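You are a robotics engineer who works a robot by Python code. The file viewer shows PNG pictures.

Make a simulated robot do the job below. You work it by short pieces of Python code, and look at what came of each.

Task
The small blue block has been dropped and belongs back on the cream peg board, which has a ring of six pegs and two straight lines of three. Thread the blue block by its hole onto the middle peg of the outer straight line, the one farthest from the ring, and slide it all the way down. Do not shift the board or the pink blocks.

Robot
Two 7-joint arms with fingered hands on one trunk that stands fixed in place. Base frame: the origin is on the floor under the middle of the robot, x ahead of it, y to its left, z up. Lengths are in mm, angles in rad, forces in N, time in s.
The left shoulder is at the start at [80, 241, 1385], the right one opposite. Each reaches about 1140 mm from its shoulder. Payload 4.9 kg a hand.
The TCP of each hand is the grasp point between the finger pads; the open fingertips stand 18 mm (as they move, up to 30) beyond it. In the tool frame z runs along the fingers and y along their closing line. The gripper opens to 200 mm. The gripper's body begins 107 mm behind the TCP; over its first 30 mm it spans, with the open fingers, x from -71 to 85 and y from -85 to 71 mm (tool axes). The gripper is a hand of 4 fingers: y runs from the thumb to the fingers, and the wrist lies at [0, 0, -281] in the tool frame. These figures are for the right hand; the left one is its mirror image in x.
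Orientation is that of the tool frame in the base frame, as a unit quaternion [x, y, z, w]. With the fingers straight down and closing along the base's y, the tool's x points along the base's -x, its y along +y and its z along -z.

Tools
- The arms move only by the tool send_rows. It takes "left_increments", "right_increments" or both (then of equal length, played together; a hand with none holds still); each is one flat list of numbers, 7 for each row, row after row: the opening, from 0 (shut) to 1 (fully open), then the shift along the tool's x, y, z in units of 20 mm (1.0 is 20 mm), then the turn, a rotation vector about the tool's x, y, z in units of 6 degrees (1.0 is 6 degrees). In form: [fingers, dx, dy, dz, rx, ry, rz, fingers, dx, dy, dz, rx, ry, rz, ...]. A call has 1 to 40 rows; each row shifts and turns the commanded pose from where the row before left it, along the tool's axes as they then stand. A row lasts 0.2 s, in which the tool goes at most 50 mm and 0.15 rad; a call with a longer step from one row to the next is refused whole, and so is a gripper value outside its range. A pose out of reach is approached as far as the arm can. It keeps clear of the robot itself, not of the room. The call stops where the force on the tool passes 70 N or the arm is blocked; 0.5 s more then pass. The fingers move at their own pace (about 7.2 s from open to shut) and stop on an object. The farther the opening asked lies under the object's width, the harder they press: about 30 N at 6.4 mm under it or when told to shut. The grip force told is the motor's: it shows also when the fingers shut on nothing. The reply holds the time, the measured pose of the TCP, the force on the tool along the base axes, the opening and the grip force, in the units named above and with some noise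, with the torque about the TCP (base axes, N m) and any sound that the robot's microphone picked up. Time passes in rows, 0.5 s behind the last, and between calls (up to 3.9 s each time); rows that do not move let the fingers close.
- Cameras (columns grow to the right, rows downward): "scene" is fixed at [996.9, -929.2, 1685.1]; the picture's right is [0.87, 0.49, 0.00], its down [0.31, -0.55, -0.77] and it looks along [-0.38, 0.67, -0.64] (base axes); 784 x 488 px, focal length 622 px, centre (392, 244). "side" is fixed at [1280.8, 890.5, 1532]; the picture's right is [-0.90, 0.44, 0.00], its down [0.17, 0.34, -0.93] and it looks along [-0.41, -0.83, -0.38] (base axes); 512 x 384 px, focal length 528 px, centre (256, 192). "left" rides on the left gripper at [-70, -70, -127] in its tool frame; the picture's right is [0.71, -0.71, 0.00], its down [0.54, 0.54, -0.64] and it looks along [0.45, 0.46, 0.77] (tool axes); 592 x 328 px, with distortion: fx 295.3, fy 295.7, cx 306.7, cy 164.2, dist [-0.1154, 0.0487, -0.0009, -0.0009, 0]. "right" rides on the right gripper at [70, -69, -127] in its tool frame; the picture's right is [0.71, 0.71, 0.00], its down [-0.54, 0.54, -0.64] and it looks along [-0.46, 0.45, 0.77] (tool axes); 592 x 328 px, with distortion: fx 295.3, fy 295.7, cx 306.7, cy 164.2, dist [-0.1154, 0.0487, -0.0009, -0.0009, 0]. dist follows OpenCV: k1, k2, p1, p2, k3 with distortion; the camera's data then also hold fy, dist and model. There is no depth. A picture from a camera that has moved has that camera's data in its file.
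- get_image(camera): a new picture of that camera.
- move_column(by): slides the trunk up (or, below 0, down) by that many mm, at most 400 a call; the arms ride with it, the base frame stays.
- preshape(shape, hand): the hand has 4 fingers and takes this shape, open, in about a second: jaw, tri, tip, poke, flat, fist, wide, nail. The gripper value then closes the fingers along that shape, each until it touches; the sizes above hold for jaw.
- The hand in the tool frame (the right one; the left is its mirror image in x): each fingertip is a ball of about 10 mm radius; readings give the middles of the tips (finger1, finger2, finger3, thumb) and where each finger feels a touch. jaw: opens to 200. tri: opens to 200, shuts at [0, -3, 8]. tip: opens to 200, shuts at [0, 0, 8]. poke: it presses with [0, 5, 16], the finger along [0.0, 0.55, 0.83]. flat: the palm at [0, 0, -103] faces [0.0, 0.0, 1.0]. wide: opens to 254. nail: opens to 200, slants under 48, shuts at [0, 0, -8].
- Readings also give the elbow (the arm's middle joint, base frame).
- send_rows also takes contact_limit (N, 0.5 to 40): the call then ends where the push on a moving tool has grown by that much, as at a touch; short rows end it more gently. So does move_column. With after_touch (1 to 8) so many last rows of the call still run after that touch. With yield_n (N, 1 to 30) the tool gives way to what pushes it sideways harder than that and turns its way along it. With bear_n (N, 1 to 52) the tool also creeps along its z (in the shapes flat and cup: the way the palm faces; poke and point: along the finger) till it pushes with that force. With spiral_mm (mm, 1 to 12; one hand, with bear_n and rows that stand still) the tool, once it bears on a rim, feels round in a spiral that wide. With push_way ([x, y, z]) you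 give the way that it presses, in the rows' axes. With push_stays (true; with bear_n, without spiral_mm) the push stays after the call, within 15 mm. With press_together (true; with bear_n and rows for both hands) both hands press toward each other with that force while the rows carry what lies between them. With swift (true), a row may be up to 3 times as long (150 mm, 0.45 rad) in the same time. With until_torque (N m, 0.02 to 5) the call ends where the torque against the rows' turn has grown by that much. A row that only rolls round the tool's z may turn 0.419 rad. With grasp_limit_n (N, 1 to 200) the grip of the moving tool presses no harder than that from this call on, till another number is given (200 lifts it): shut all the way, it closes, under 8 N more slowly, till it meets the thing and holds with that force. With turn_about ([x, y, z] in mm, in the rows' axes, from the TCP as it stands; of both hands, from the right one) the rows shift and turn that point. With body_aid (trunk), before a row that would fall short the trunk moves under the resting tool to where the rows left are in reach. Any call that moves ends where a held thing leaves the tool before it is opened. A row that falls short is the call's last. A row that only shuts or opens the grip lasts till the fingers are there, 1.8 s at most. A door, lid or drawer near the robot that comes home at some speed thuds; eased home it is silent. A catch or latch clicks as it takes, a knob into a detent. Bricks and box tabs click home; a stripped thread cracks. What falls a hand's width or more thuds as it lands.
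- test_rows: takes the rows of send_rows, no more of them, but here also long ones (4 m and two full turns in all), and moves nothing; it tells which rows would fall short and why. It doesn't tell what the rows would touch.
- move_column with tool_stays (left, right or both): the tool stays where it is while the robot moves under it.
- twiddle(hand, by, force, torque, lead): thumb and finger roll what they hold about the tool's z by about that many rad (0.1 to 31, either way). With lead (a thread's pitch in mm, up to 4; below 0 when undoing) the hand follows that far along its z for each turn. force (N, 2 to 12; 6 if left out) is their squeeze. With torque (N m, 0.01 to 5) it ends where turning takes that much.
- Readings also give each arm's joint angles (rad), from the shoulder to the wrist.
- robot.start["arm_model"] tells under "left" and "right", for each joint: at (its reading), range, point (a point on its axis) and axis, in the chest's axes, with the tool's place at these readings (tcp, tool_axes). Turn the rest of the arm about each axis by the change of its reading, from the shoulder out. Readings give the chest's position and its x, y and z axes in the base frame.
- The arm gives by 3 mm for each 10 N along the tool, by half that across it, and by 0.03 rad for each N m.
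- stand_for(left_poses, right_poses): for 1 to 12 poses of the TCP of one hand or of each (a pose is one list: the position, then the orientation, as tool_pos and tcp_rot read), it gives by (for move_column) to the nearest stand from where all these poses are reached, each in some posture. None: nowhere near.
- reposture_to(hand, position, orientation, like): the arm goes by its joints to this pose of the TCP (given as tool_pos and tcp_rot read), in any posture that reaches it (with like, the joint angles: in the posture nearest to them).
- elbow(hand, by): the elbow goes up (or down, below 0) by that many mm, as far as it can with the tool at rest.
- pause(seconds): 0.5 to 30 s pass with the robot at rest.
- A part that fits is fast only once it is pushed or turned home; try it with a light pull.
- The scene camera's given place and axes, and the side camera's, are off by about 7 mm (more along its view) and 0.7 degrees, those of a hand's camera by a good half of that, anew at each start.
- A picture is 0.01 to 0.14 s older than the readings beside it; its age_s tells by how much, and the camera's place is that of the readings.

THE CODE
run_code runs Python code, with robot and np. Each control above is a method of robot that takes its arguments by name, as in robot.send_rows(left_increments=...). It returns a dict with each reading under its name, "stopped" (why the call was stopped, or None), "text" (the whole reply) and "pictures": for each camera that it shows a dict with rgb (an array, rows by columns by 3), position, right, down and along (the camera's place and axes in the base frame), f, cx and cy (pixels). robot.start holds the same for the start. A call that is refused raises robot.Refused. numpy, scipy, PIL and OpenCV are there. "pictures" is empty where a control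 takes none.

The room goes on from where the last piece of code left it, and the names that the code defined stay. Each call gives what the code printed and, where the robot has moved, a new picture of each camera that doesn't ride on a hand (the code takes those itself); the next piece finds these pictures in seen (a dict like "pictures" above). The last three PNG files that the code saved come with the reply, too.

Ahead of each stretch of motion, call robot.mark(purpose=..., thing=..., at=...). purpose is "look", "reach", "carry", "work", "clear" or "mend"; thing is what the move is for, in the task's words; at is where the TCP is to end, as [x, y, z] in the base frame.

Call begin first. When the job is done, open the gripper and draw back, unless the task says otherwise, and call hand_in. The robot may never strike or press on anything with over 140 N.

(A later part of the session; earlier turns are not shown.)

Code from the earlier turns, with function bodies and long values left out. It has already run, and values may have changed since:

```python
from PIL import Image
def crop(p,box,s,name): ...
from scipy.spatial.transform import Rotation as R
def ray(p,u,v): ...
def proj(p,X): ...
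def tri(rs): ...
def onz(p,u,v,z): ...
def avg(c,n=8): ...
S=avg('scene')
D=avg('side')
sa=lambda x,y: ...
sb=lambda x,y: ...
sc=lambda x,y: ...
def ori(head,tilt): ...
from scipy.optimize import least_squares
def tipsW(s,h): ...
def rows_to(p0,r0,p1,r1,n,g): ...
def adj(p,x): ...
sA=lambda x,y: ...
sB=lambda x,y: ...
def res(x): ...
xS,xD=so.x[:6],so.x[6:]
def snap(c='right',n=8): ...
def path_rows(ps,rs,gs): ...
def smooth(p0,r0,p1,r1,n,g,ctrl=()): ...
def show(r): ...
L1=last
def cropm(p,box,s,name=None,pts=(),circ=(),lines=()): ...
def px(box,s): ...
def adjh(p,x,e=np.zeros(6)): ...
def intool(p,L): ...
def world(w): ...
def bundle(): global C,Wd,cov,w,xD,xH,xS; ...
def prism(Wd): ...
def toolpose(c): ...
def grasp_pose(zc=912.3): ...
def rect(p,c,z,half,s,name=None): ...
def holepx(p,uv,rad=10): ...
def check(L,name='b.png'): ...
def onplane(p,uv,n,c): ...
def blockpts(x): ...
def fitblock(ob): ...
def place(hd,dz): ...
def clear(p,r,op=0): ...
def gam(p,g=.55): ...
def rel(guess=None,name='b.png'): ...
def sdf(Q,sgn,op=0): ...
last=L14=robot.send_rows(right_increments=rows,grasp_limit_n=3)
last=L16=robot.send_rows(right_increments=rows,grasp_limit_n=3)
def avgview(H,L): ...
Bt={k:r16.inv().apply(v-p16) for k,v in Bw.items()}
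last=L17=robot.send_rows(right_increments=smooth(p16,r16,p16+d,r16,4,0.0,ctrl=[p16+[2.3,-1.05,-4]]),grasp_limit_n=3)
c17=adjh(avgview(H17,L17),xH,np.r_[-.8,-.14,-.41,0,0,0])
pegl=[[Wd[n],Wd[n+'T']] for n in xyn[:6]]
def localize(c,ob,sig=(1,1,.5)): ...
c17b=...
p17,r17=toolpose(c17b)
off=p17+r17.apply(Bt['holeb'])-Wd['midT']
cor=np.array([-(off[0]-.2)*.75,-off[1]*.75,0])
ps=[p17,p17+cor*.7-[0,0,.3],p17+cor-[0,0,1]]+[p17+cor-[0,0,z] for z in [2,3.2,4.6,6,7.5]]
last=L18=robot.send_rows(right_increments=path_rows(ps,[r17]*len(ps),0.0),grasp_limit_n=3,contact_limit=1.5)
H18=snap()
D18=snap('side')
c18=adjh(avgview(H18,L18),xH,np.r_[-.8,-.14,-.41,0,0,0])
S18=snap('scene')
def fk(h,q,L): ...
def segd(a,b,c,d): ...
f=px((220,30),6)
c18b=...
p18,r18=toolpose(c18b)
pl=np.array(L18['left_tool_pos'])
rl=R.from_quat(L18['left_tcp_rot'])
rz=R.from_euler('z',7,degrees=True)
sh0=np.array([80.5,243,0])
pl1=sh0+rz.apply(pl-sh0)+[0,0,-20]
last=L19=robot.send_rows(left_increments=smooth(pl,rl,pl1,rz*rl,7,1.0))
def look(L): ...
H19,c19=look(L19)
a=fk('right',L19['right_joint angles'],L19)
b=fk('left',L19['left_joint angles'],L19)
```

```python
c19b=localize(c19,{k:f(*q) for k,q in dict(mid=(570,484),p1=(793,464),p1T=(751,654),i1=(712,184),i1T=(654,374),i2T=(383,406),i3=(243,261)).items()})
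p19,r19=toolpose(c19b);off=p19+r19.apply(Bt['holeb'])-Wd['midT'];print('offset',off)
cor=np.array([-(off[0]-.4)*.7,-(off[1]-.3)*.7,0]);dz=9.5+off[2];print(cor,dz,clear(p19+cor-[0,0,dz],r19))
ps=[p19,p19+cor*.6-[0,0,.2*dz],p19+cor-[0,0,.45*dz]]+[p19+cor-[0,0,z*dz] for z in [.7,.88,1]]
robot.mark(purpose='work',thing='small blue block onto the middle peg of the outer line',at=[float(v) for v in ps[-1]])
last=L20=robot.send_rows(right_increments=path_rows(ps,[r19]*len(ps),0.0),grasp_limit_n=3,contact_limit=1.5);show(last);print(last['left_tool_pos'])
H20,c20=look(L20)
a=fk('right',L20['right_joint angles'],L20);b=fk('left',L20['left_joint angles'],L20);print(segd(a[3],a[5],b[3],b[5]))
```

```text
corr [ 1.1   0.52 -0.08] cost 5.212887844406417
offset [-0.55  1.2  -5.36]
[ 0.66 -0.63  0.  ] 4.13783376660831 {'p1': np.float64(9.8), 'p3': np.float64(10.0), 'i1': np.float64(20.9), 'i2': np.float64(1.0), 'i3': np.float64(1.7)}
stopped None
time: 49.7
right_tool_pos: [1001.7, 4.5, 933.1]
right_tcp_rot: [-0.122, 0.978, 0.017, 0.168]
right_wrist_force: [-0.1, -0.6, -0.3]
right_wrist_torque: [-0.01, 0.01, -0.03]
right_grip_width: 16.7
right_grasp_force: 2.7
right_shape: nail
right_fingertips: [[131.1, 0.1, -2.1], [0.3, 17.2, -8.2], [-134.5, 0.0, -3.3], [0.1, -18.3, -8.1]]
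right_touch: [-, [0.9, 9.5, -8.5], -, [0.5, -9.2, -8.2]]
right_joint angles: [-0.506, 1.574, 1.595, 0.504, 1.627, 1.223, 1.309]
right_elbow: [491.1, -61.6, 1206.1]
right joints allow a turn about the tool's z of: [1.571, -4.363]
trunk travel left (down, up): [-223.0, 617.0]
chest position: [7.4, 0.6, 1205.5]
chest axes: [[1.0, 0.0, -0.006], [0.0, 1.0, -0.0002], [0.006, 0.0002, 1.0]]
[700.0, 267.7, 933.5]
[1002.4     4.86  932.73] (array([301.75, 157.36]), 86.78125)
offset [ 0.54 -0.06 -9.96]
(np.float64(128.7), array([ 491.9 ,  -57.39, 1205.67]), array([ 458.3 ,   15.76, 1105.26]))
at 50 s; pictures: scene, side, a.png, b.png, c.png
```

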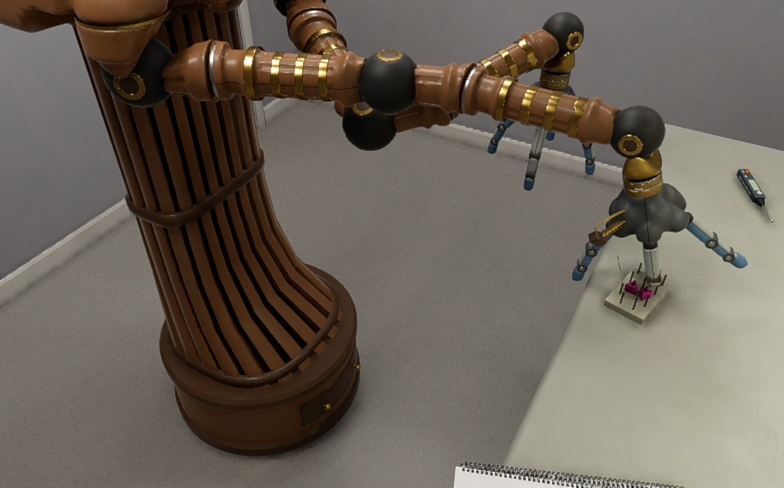

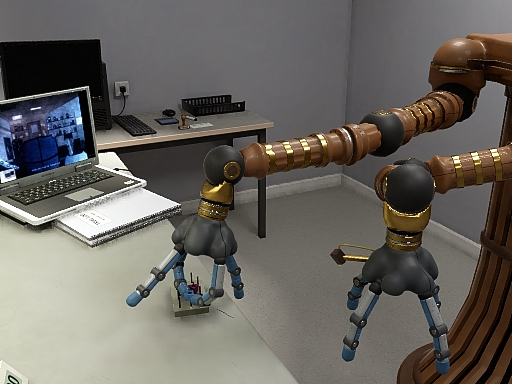

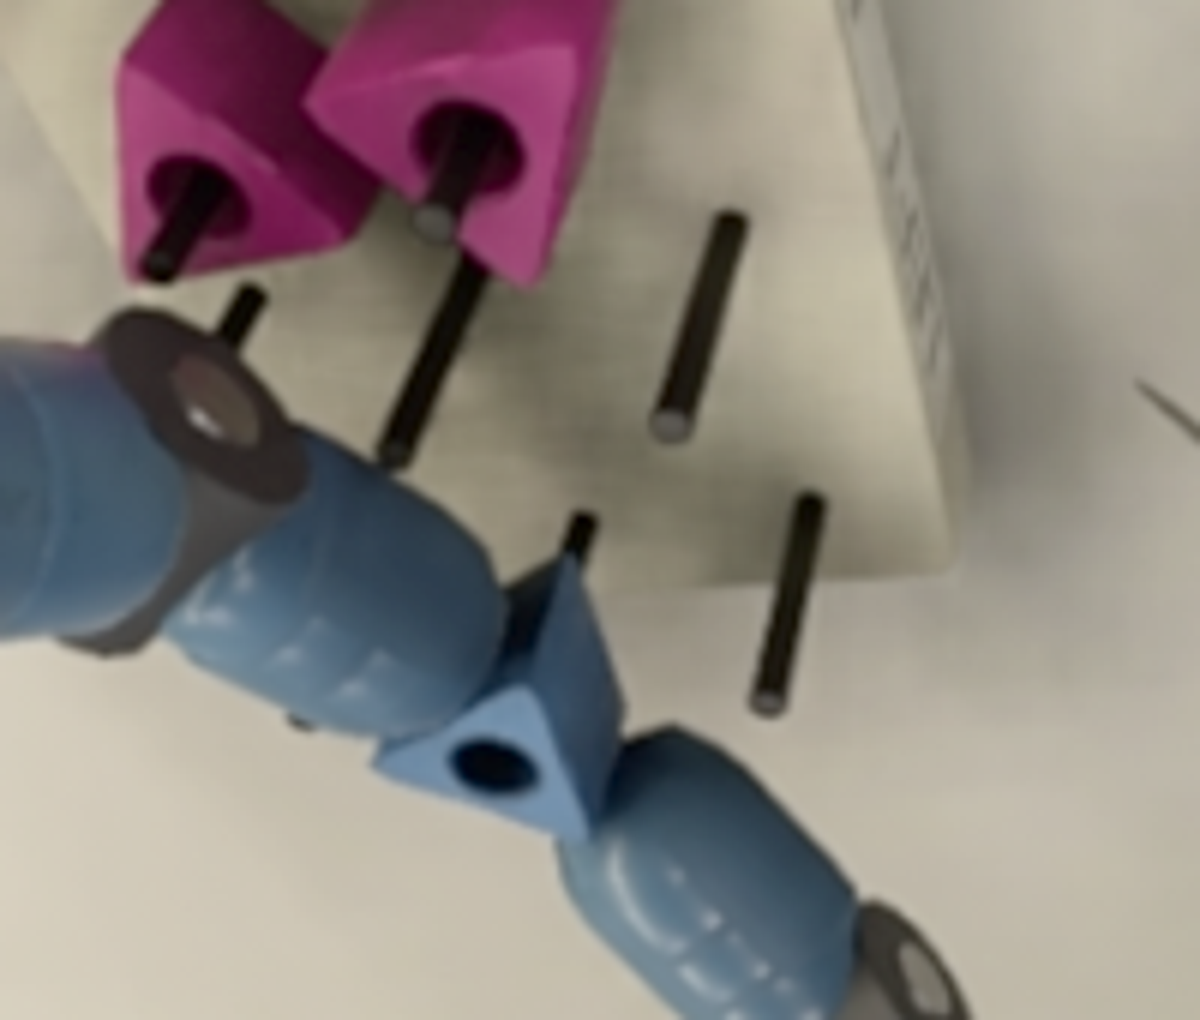

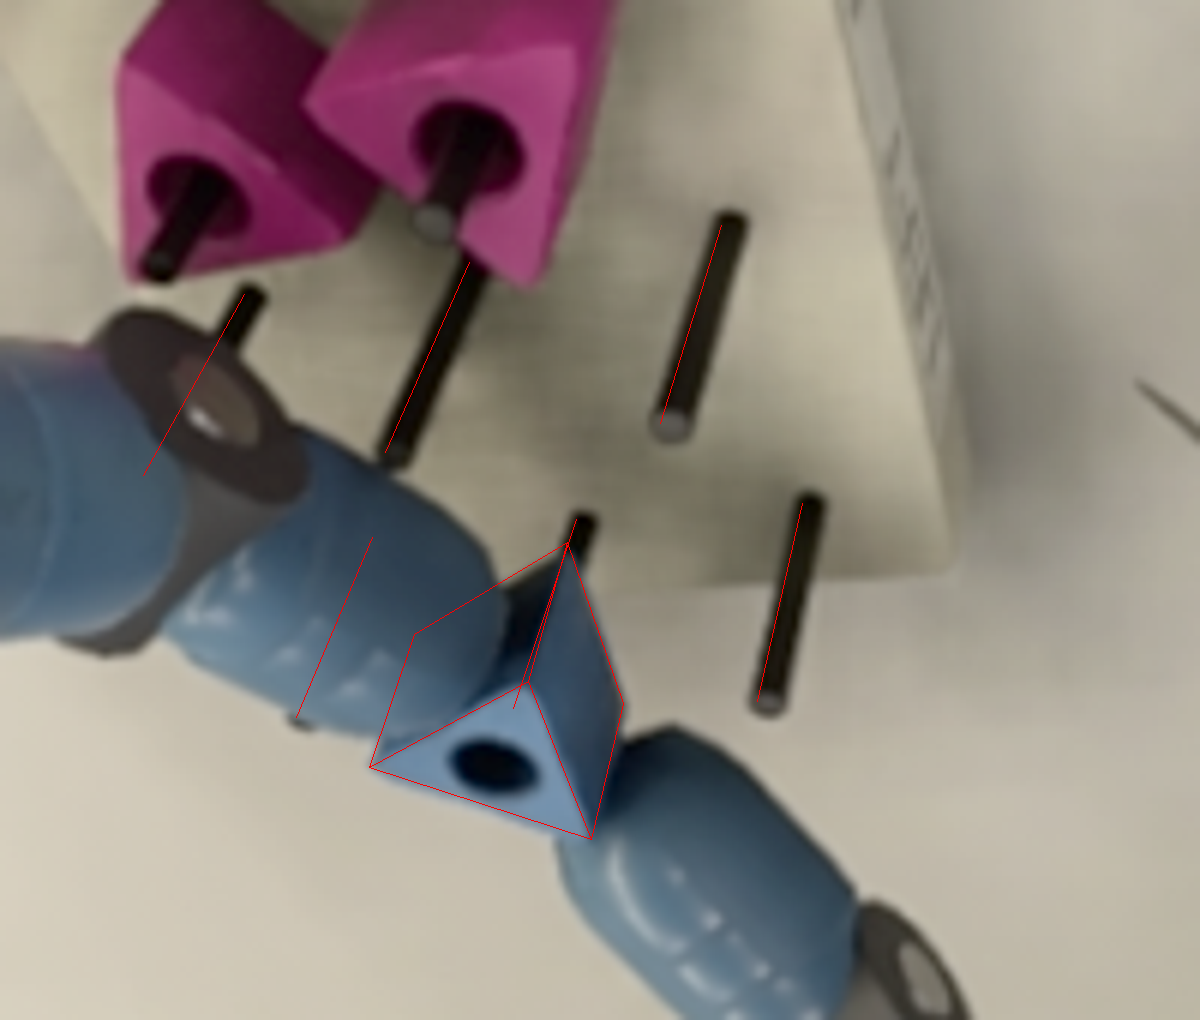

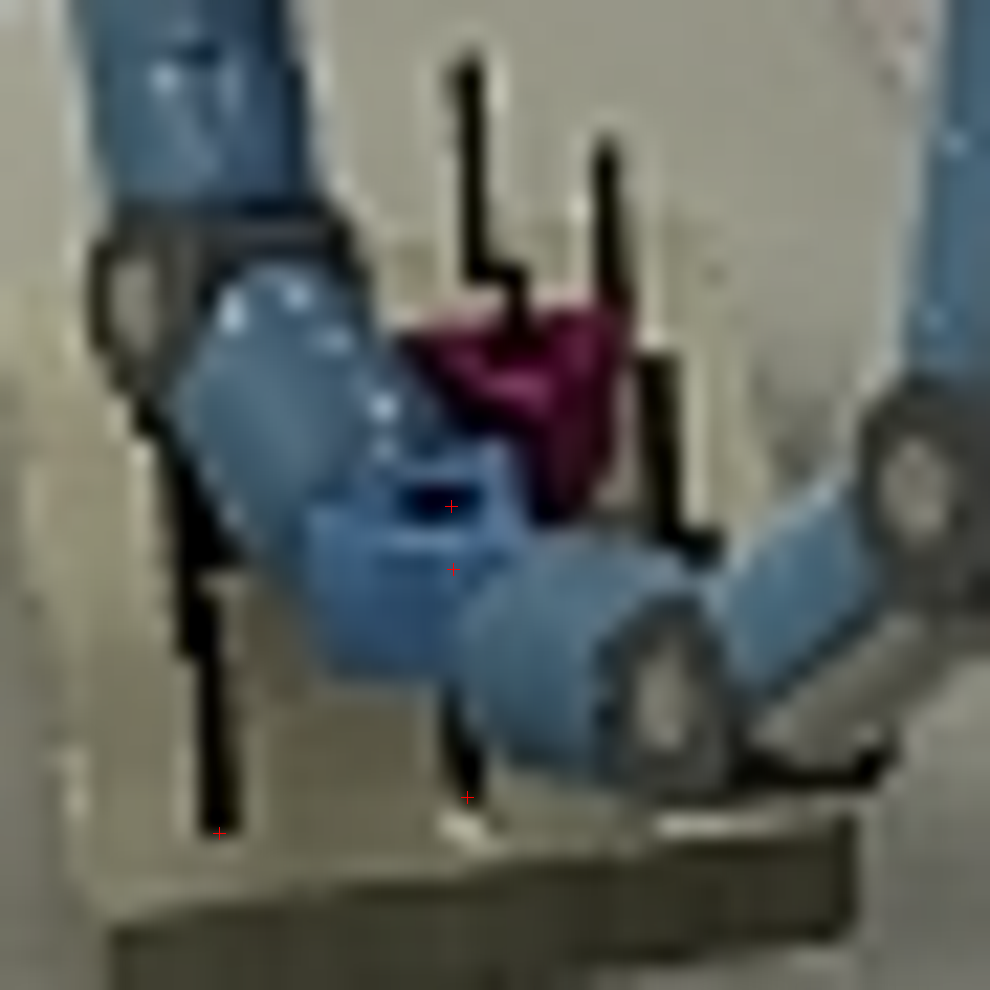

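```python
p20,r20=toolpose(c20)
robot.mark(purpose='clear',thing='small blue block',at=[float(v) for v in p20+[0,0,2]])
ps=[p20,p20+[-.1,.1,1],p20+[-.2,.3,2],p20+[-.2,.3,2.3]]
last=L21=robot.send_rows(right_increments=path_rows(ps,[r20]*4,[0.105,0.135,0.135]));show(last)
H21=snap();D21=snap('side');c21=adjh(avgview(H21,L21),xH,np.r_[0,0,-.41,0,0,0])
cropm(gam(c21,.7),(220,30,420,200),6,'a.png',pts=[Wd['midT']])
cropm(adj(D21,xD),(170,270,215,315),22,'c.png')
```

```text
stopped None
time: 50.7
right_tool_pos: [1001.6, 3.1, 935.0]
right_tcp_rot: [-0.122, 0.978, 0.017, 0.168]
right_wrist_force: [0.4, -0.7, 0.4]
right_wrist_torque: [-0.01, 0.01, 0.01]
right_grip_width: 26.8
right_grasp_force: 0.0
right_shape: nail
right_fingertips: [[135.6, -0.7, -5.7], [1.0, 23.1, -7.9], [-135.2, -0.1, -4.4], [0.3, -23.1, -8.1]]
right_joint angles: [-0.511, 1.576, 1.595, 0.513, 1.628, 1.227, 1.304]
right_elbow: [490.7, -58.9, 1207.0]
right joints allow a turn about the tool's z of: [1.571, -4.363]
trunk travel left (down, up): [-223.0, 617.0]
chest position: [7.3, 0.7, 1205.5]
chest axes: [[1.0, 0.0, -0.0059], [0.0, 1.0, -0.0003], [0.0059, 0.0003, 1.0]]
at 51 s; pictures: scene, side, a.png, c.png
```

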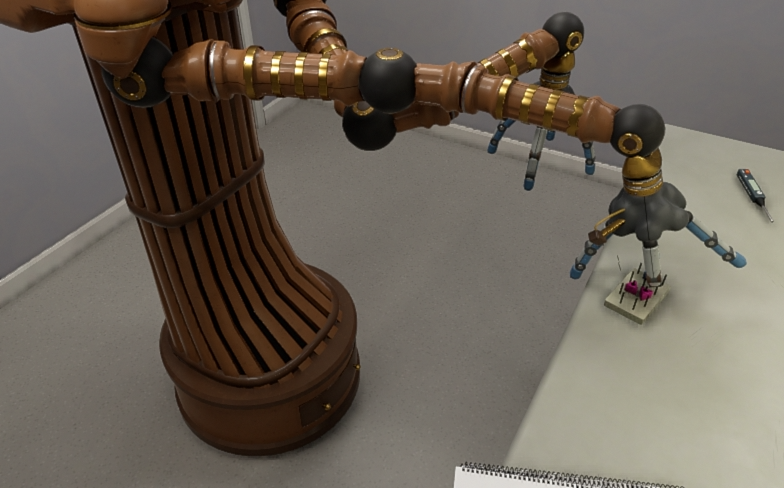

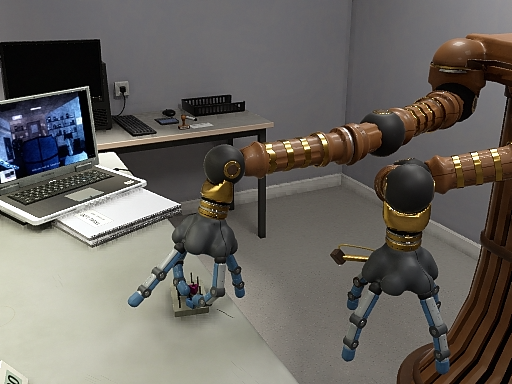

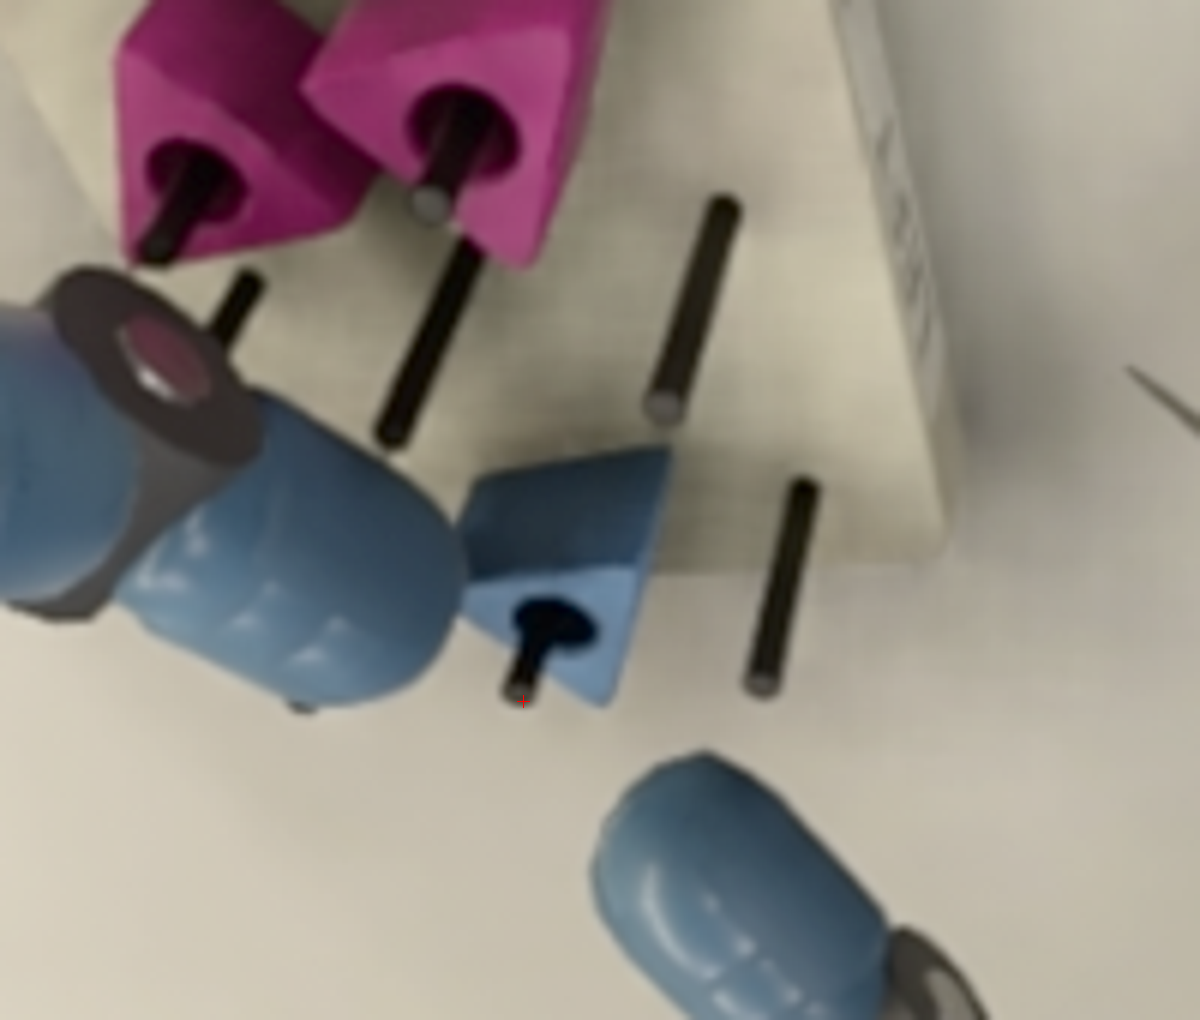

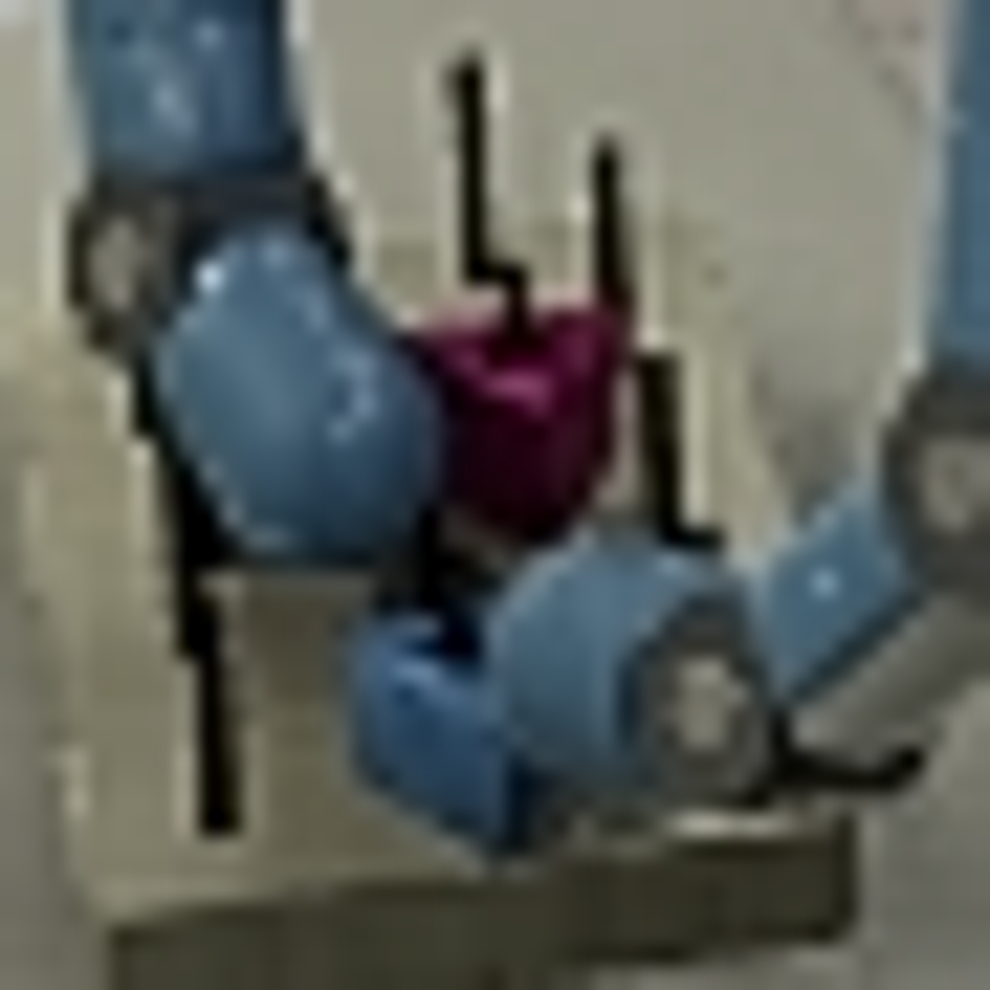

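```python
p21=np.array(L21['right_tool_pos']);r21=R.from_quat(L21['right_tcp_rot']);pe=[985,-100,1075]
rows=smooth(p21,r21,pe,r21,16,[0.135]*4+[0.5]*12,ctrl=[p21+[0,0,90],[998,-40,1070]])
t=robot.test_rows(right_increments=rows);print(t['text']);assert t['text'].startswith('every')
robot.mark(purpose='clear',thing='small blue block',at=[float(v) for v in pe])
last=L22=robot.send_rows(right_increments=rows,grasp_limit_n=200);show(last);print(last['left_tool_pos'])
H22=snap();D22=snap('side');S22=snap('scene');c22=adjh(H22,xH)
sh=Image.new('RGB',(1440,640))
sh.paste(cropm(S,(595,250,685,330),8),(0,0));sh.paste(cropm(S22,(595,250,685,330),8),(720,0));sh.save('a.png')
sh=Image.new('RGB',(1440,720))
sh.paste(cropm(D,(160,262,220,322),12),(0,0));sh.paste(cropm(D22,(160,262,220,322),12),(720,0));sh.save('b.png')
u,v=proj(c22,Wd['i2'])[0].astype(int);cropm(c22,(u-55,v-65,u+55,v+45),9).rotate(180).save('c.png')
```

```text
every row is in reach
right fingertips at the last pose, as now bent (base frame): [[859.0, -131.0, 1036.0], [977.0, -77.0, 1083.0], [1107.0, -68.0, 1125.0], [988.0, -122.0, 1084.0]]
stopped None
time: 54.9
right_tool_pos: [984.9, -98.0, 1076.3]
right_tcp_rot: [-0.122, 0.978, 0.017, 0.169]
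right_wrist_force: [-0.4, 0.1, 0.5]
right_wrist_torque: [-0.01, 0.02, 0.0]
right_grip_width: 100.7
right_grasp_force: 0.0
right_shape: nail
right_fingertips: [[146.0, -0.2, -13.2], [-0.3, 59.5, 8.0], [-146.5, -0.1, -12.8], [-0.4, -59.3, 7.9]]
right_joint angles: [-0.532, 1.782, 1.628, 0.789, 1.543, 1.37, 1.052]
right_elbow: [477.3, -56.8, 1293.6]
right joints allow a turn about the tool's z of: [1.92, -4.014]
trunk travel left (down, up): [-223.0, 617.0]
chest position: [6.5, -0.1, 1203.1]
chest axes: [[1.0, 0.0, -0.0058], [0.0, 1.0, -0.0001], [0.0058, 0.0001, 1.0]]
[699.9, 267.5, 933.6]
at 55 s; pictures: scene, side, a.png, b.png, c.png
```

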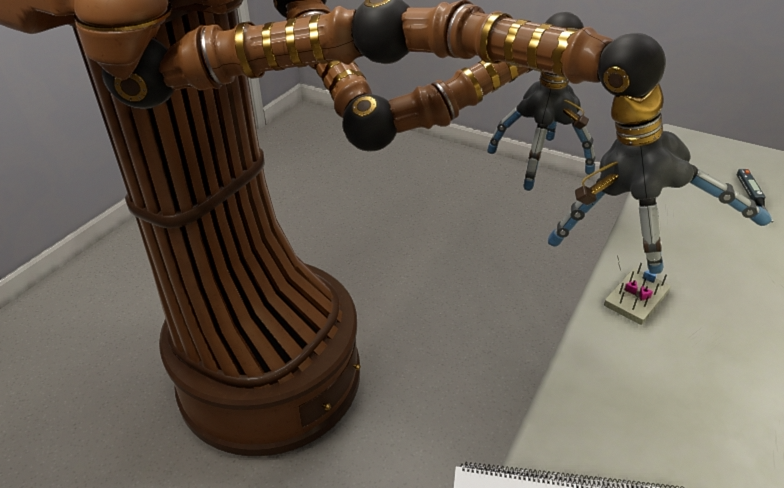

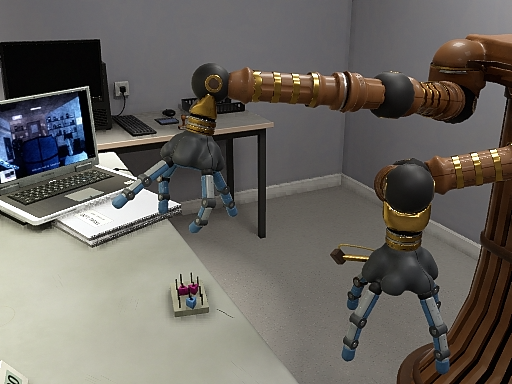

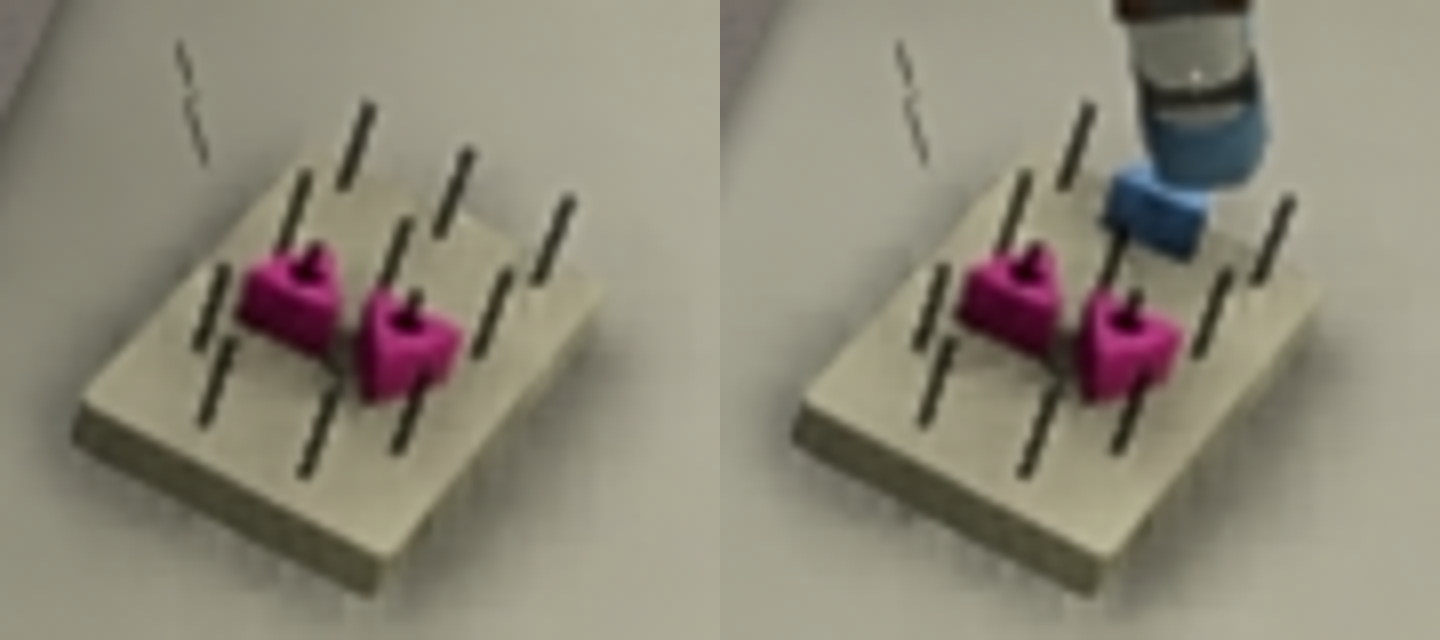

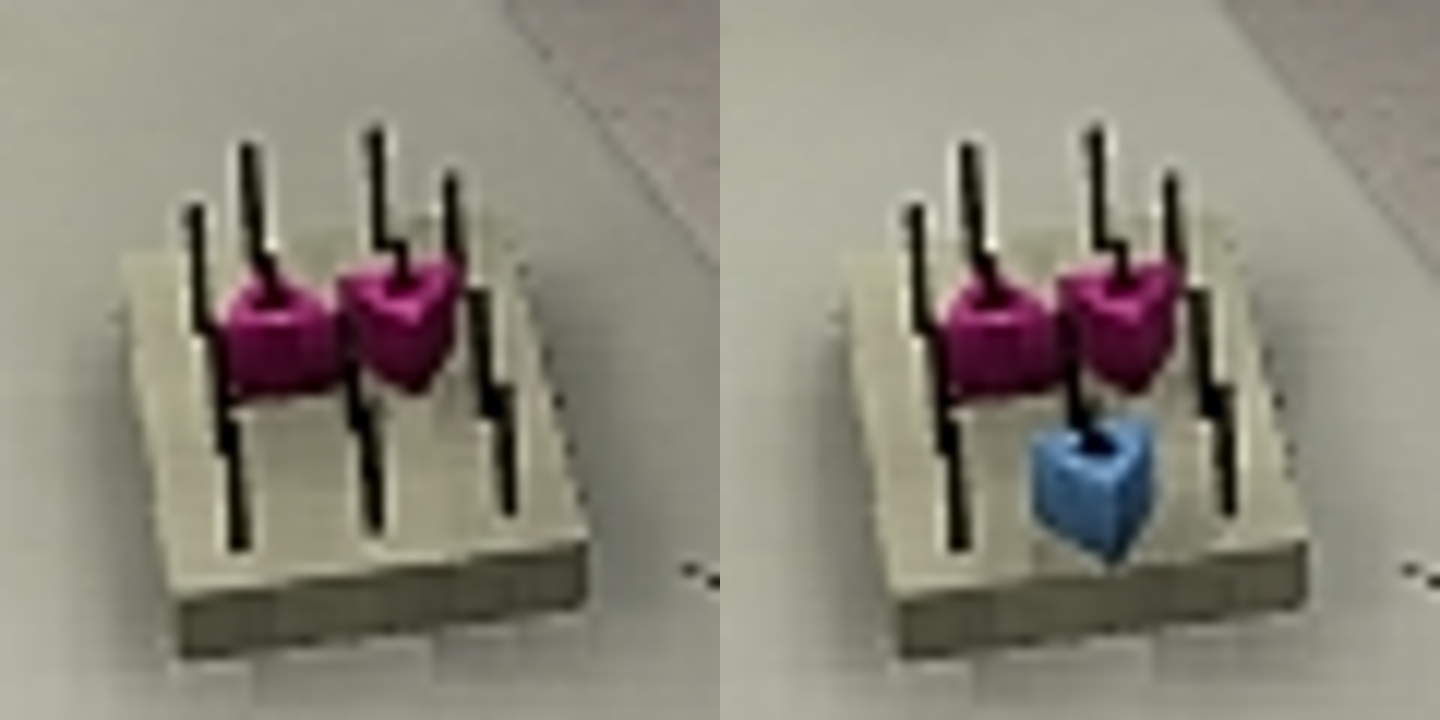

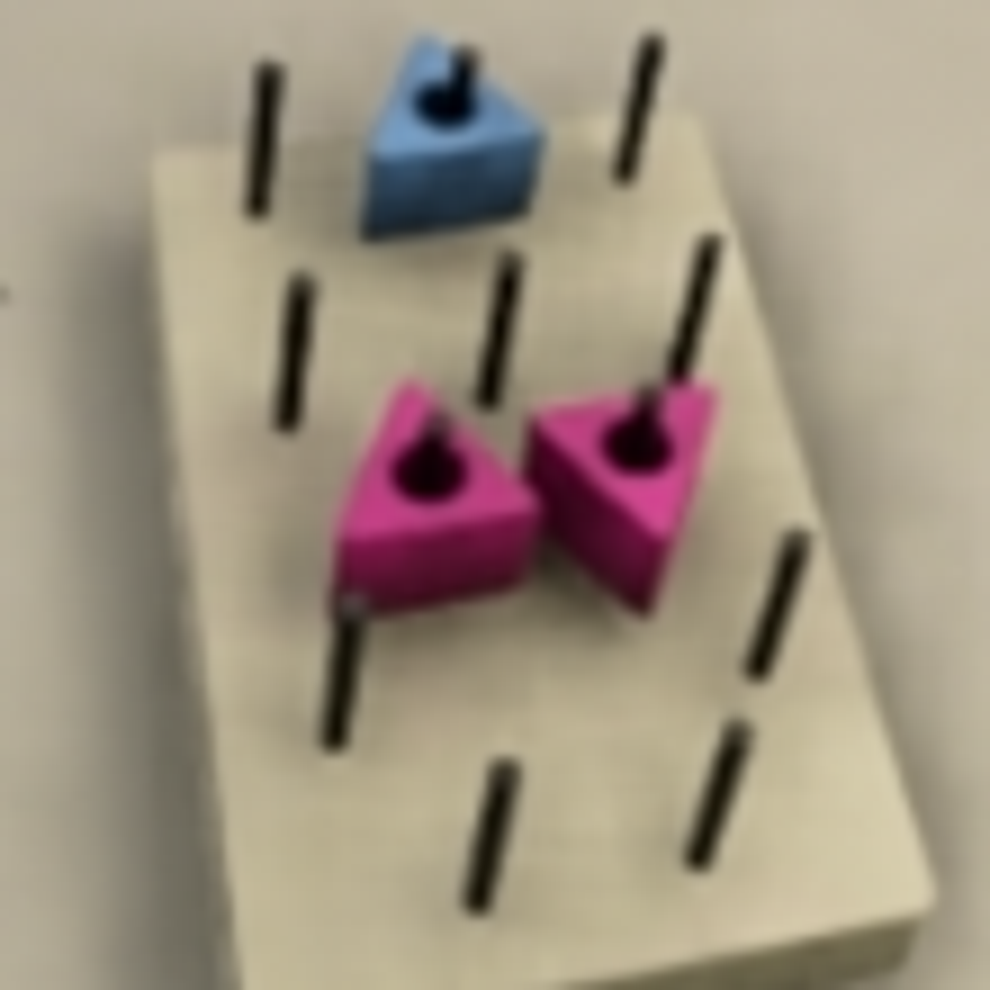

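```python
fh=px((u-55,v-65),9);fd=px((160,262),12)
for n,a,b in [('blue',(445,103),(377,443)),('pink',(430,472),(400,288))]:
    print(n,tri([ray(c22,*fh(990-a[0],990-a[1])),ray(C['D'],*fd(*b))]))
print('expected top',Wd['mid'][2]+w[7],'peg',Wd['mid'])
```

```text
blue (array([999.9 ,   2.03, 930.74]), [0.0, 0.0])
pink (array([979.23, -44.5 , 929.7 ]), [0.1, 0.1])
expected top 930.2272346837158 peg [1001.18    2.04  913.49]
at 55 s; pictures: none, as the robot has not moved
```

Request:
hand_in()

```text
Handed in.
```

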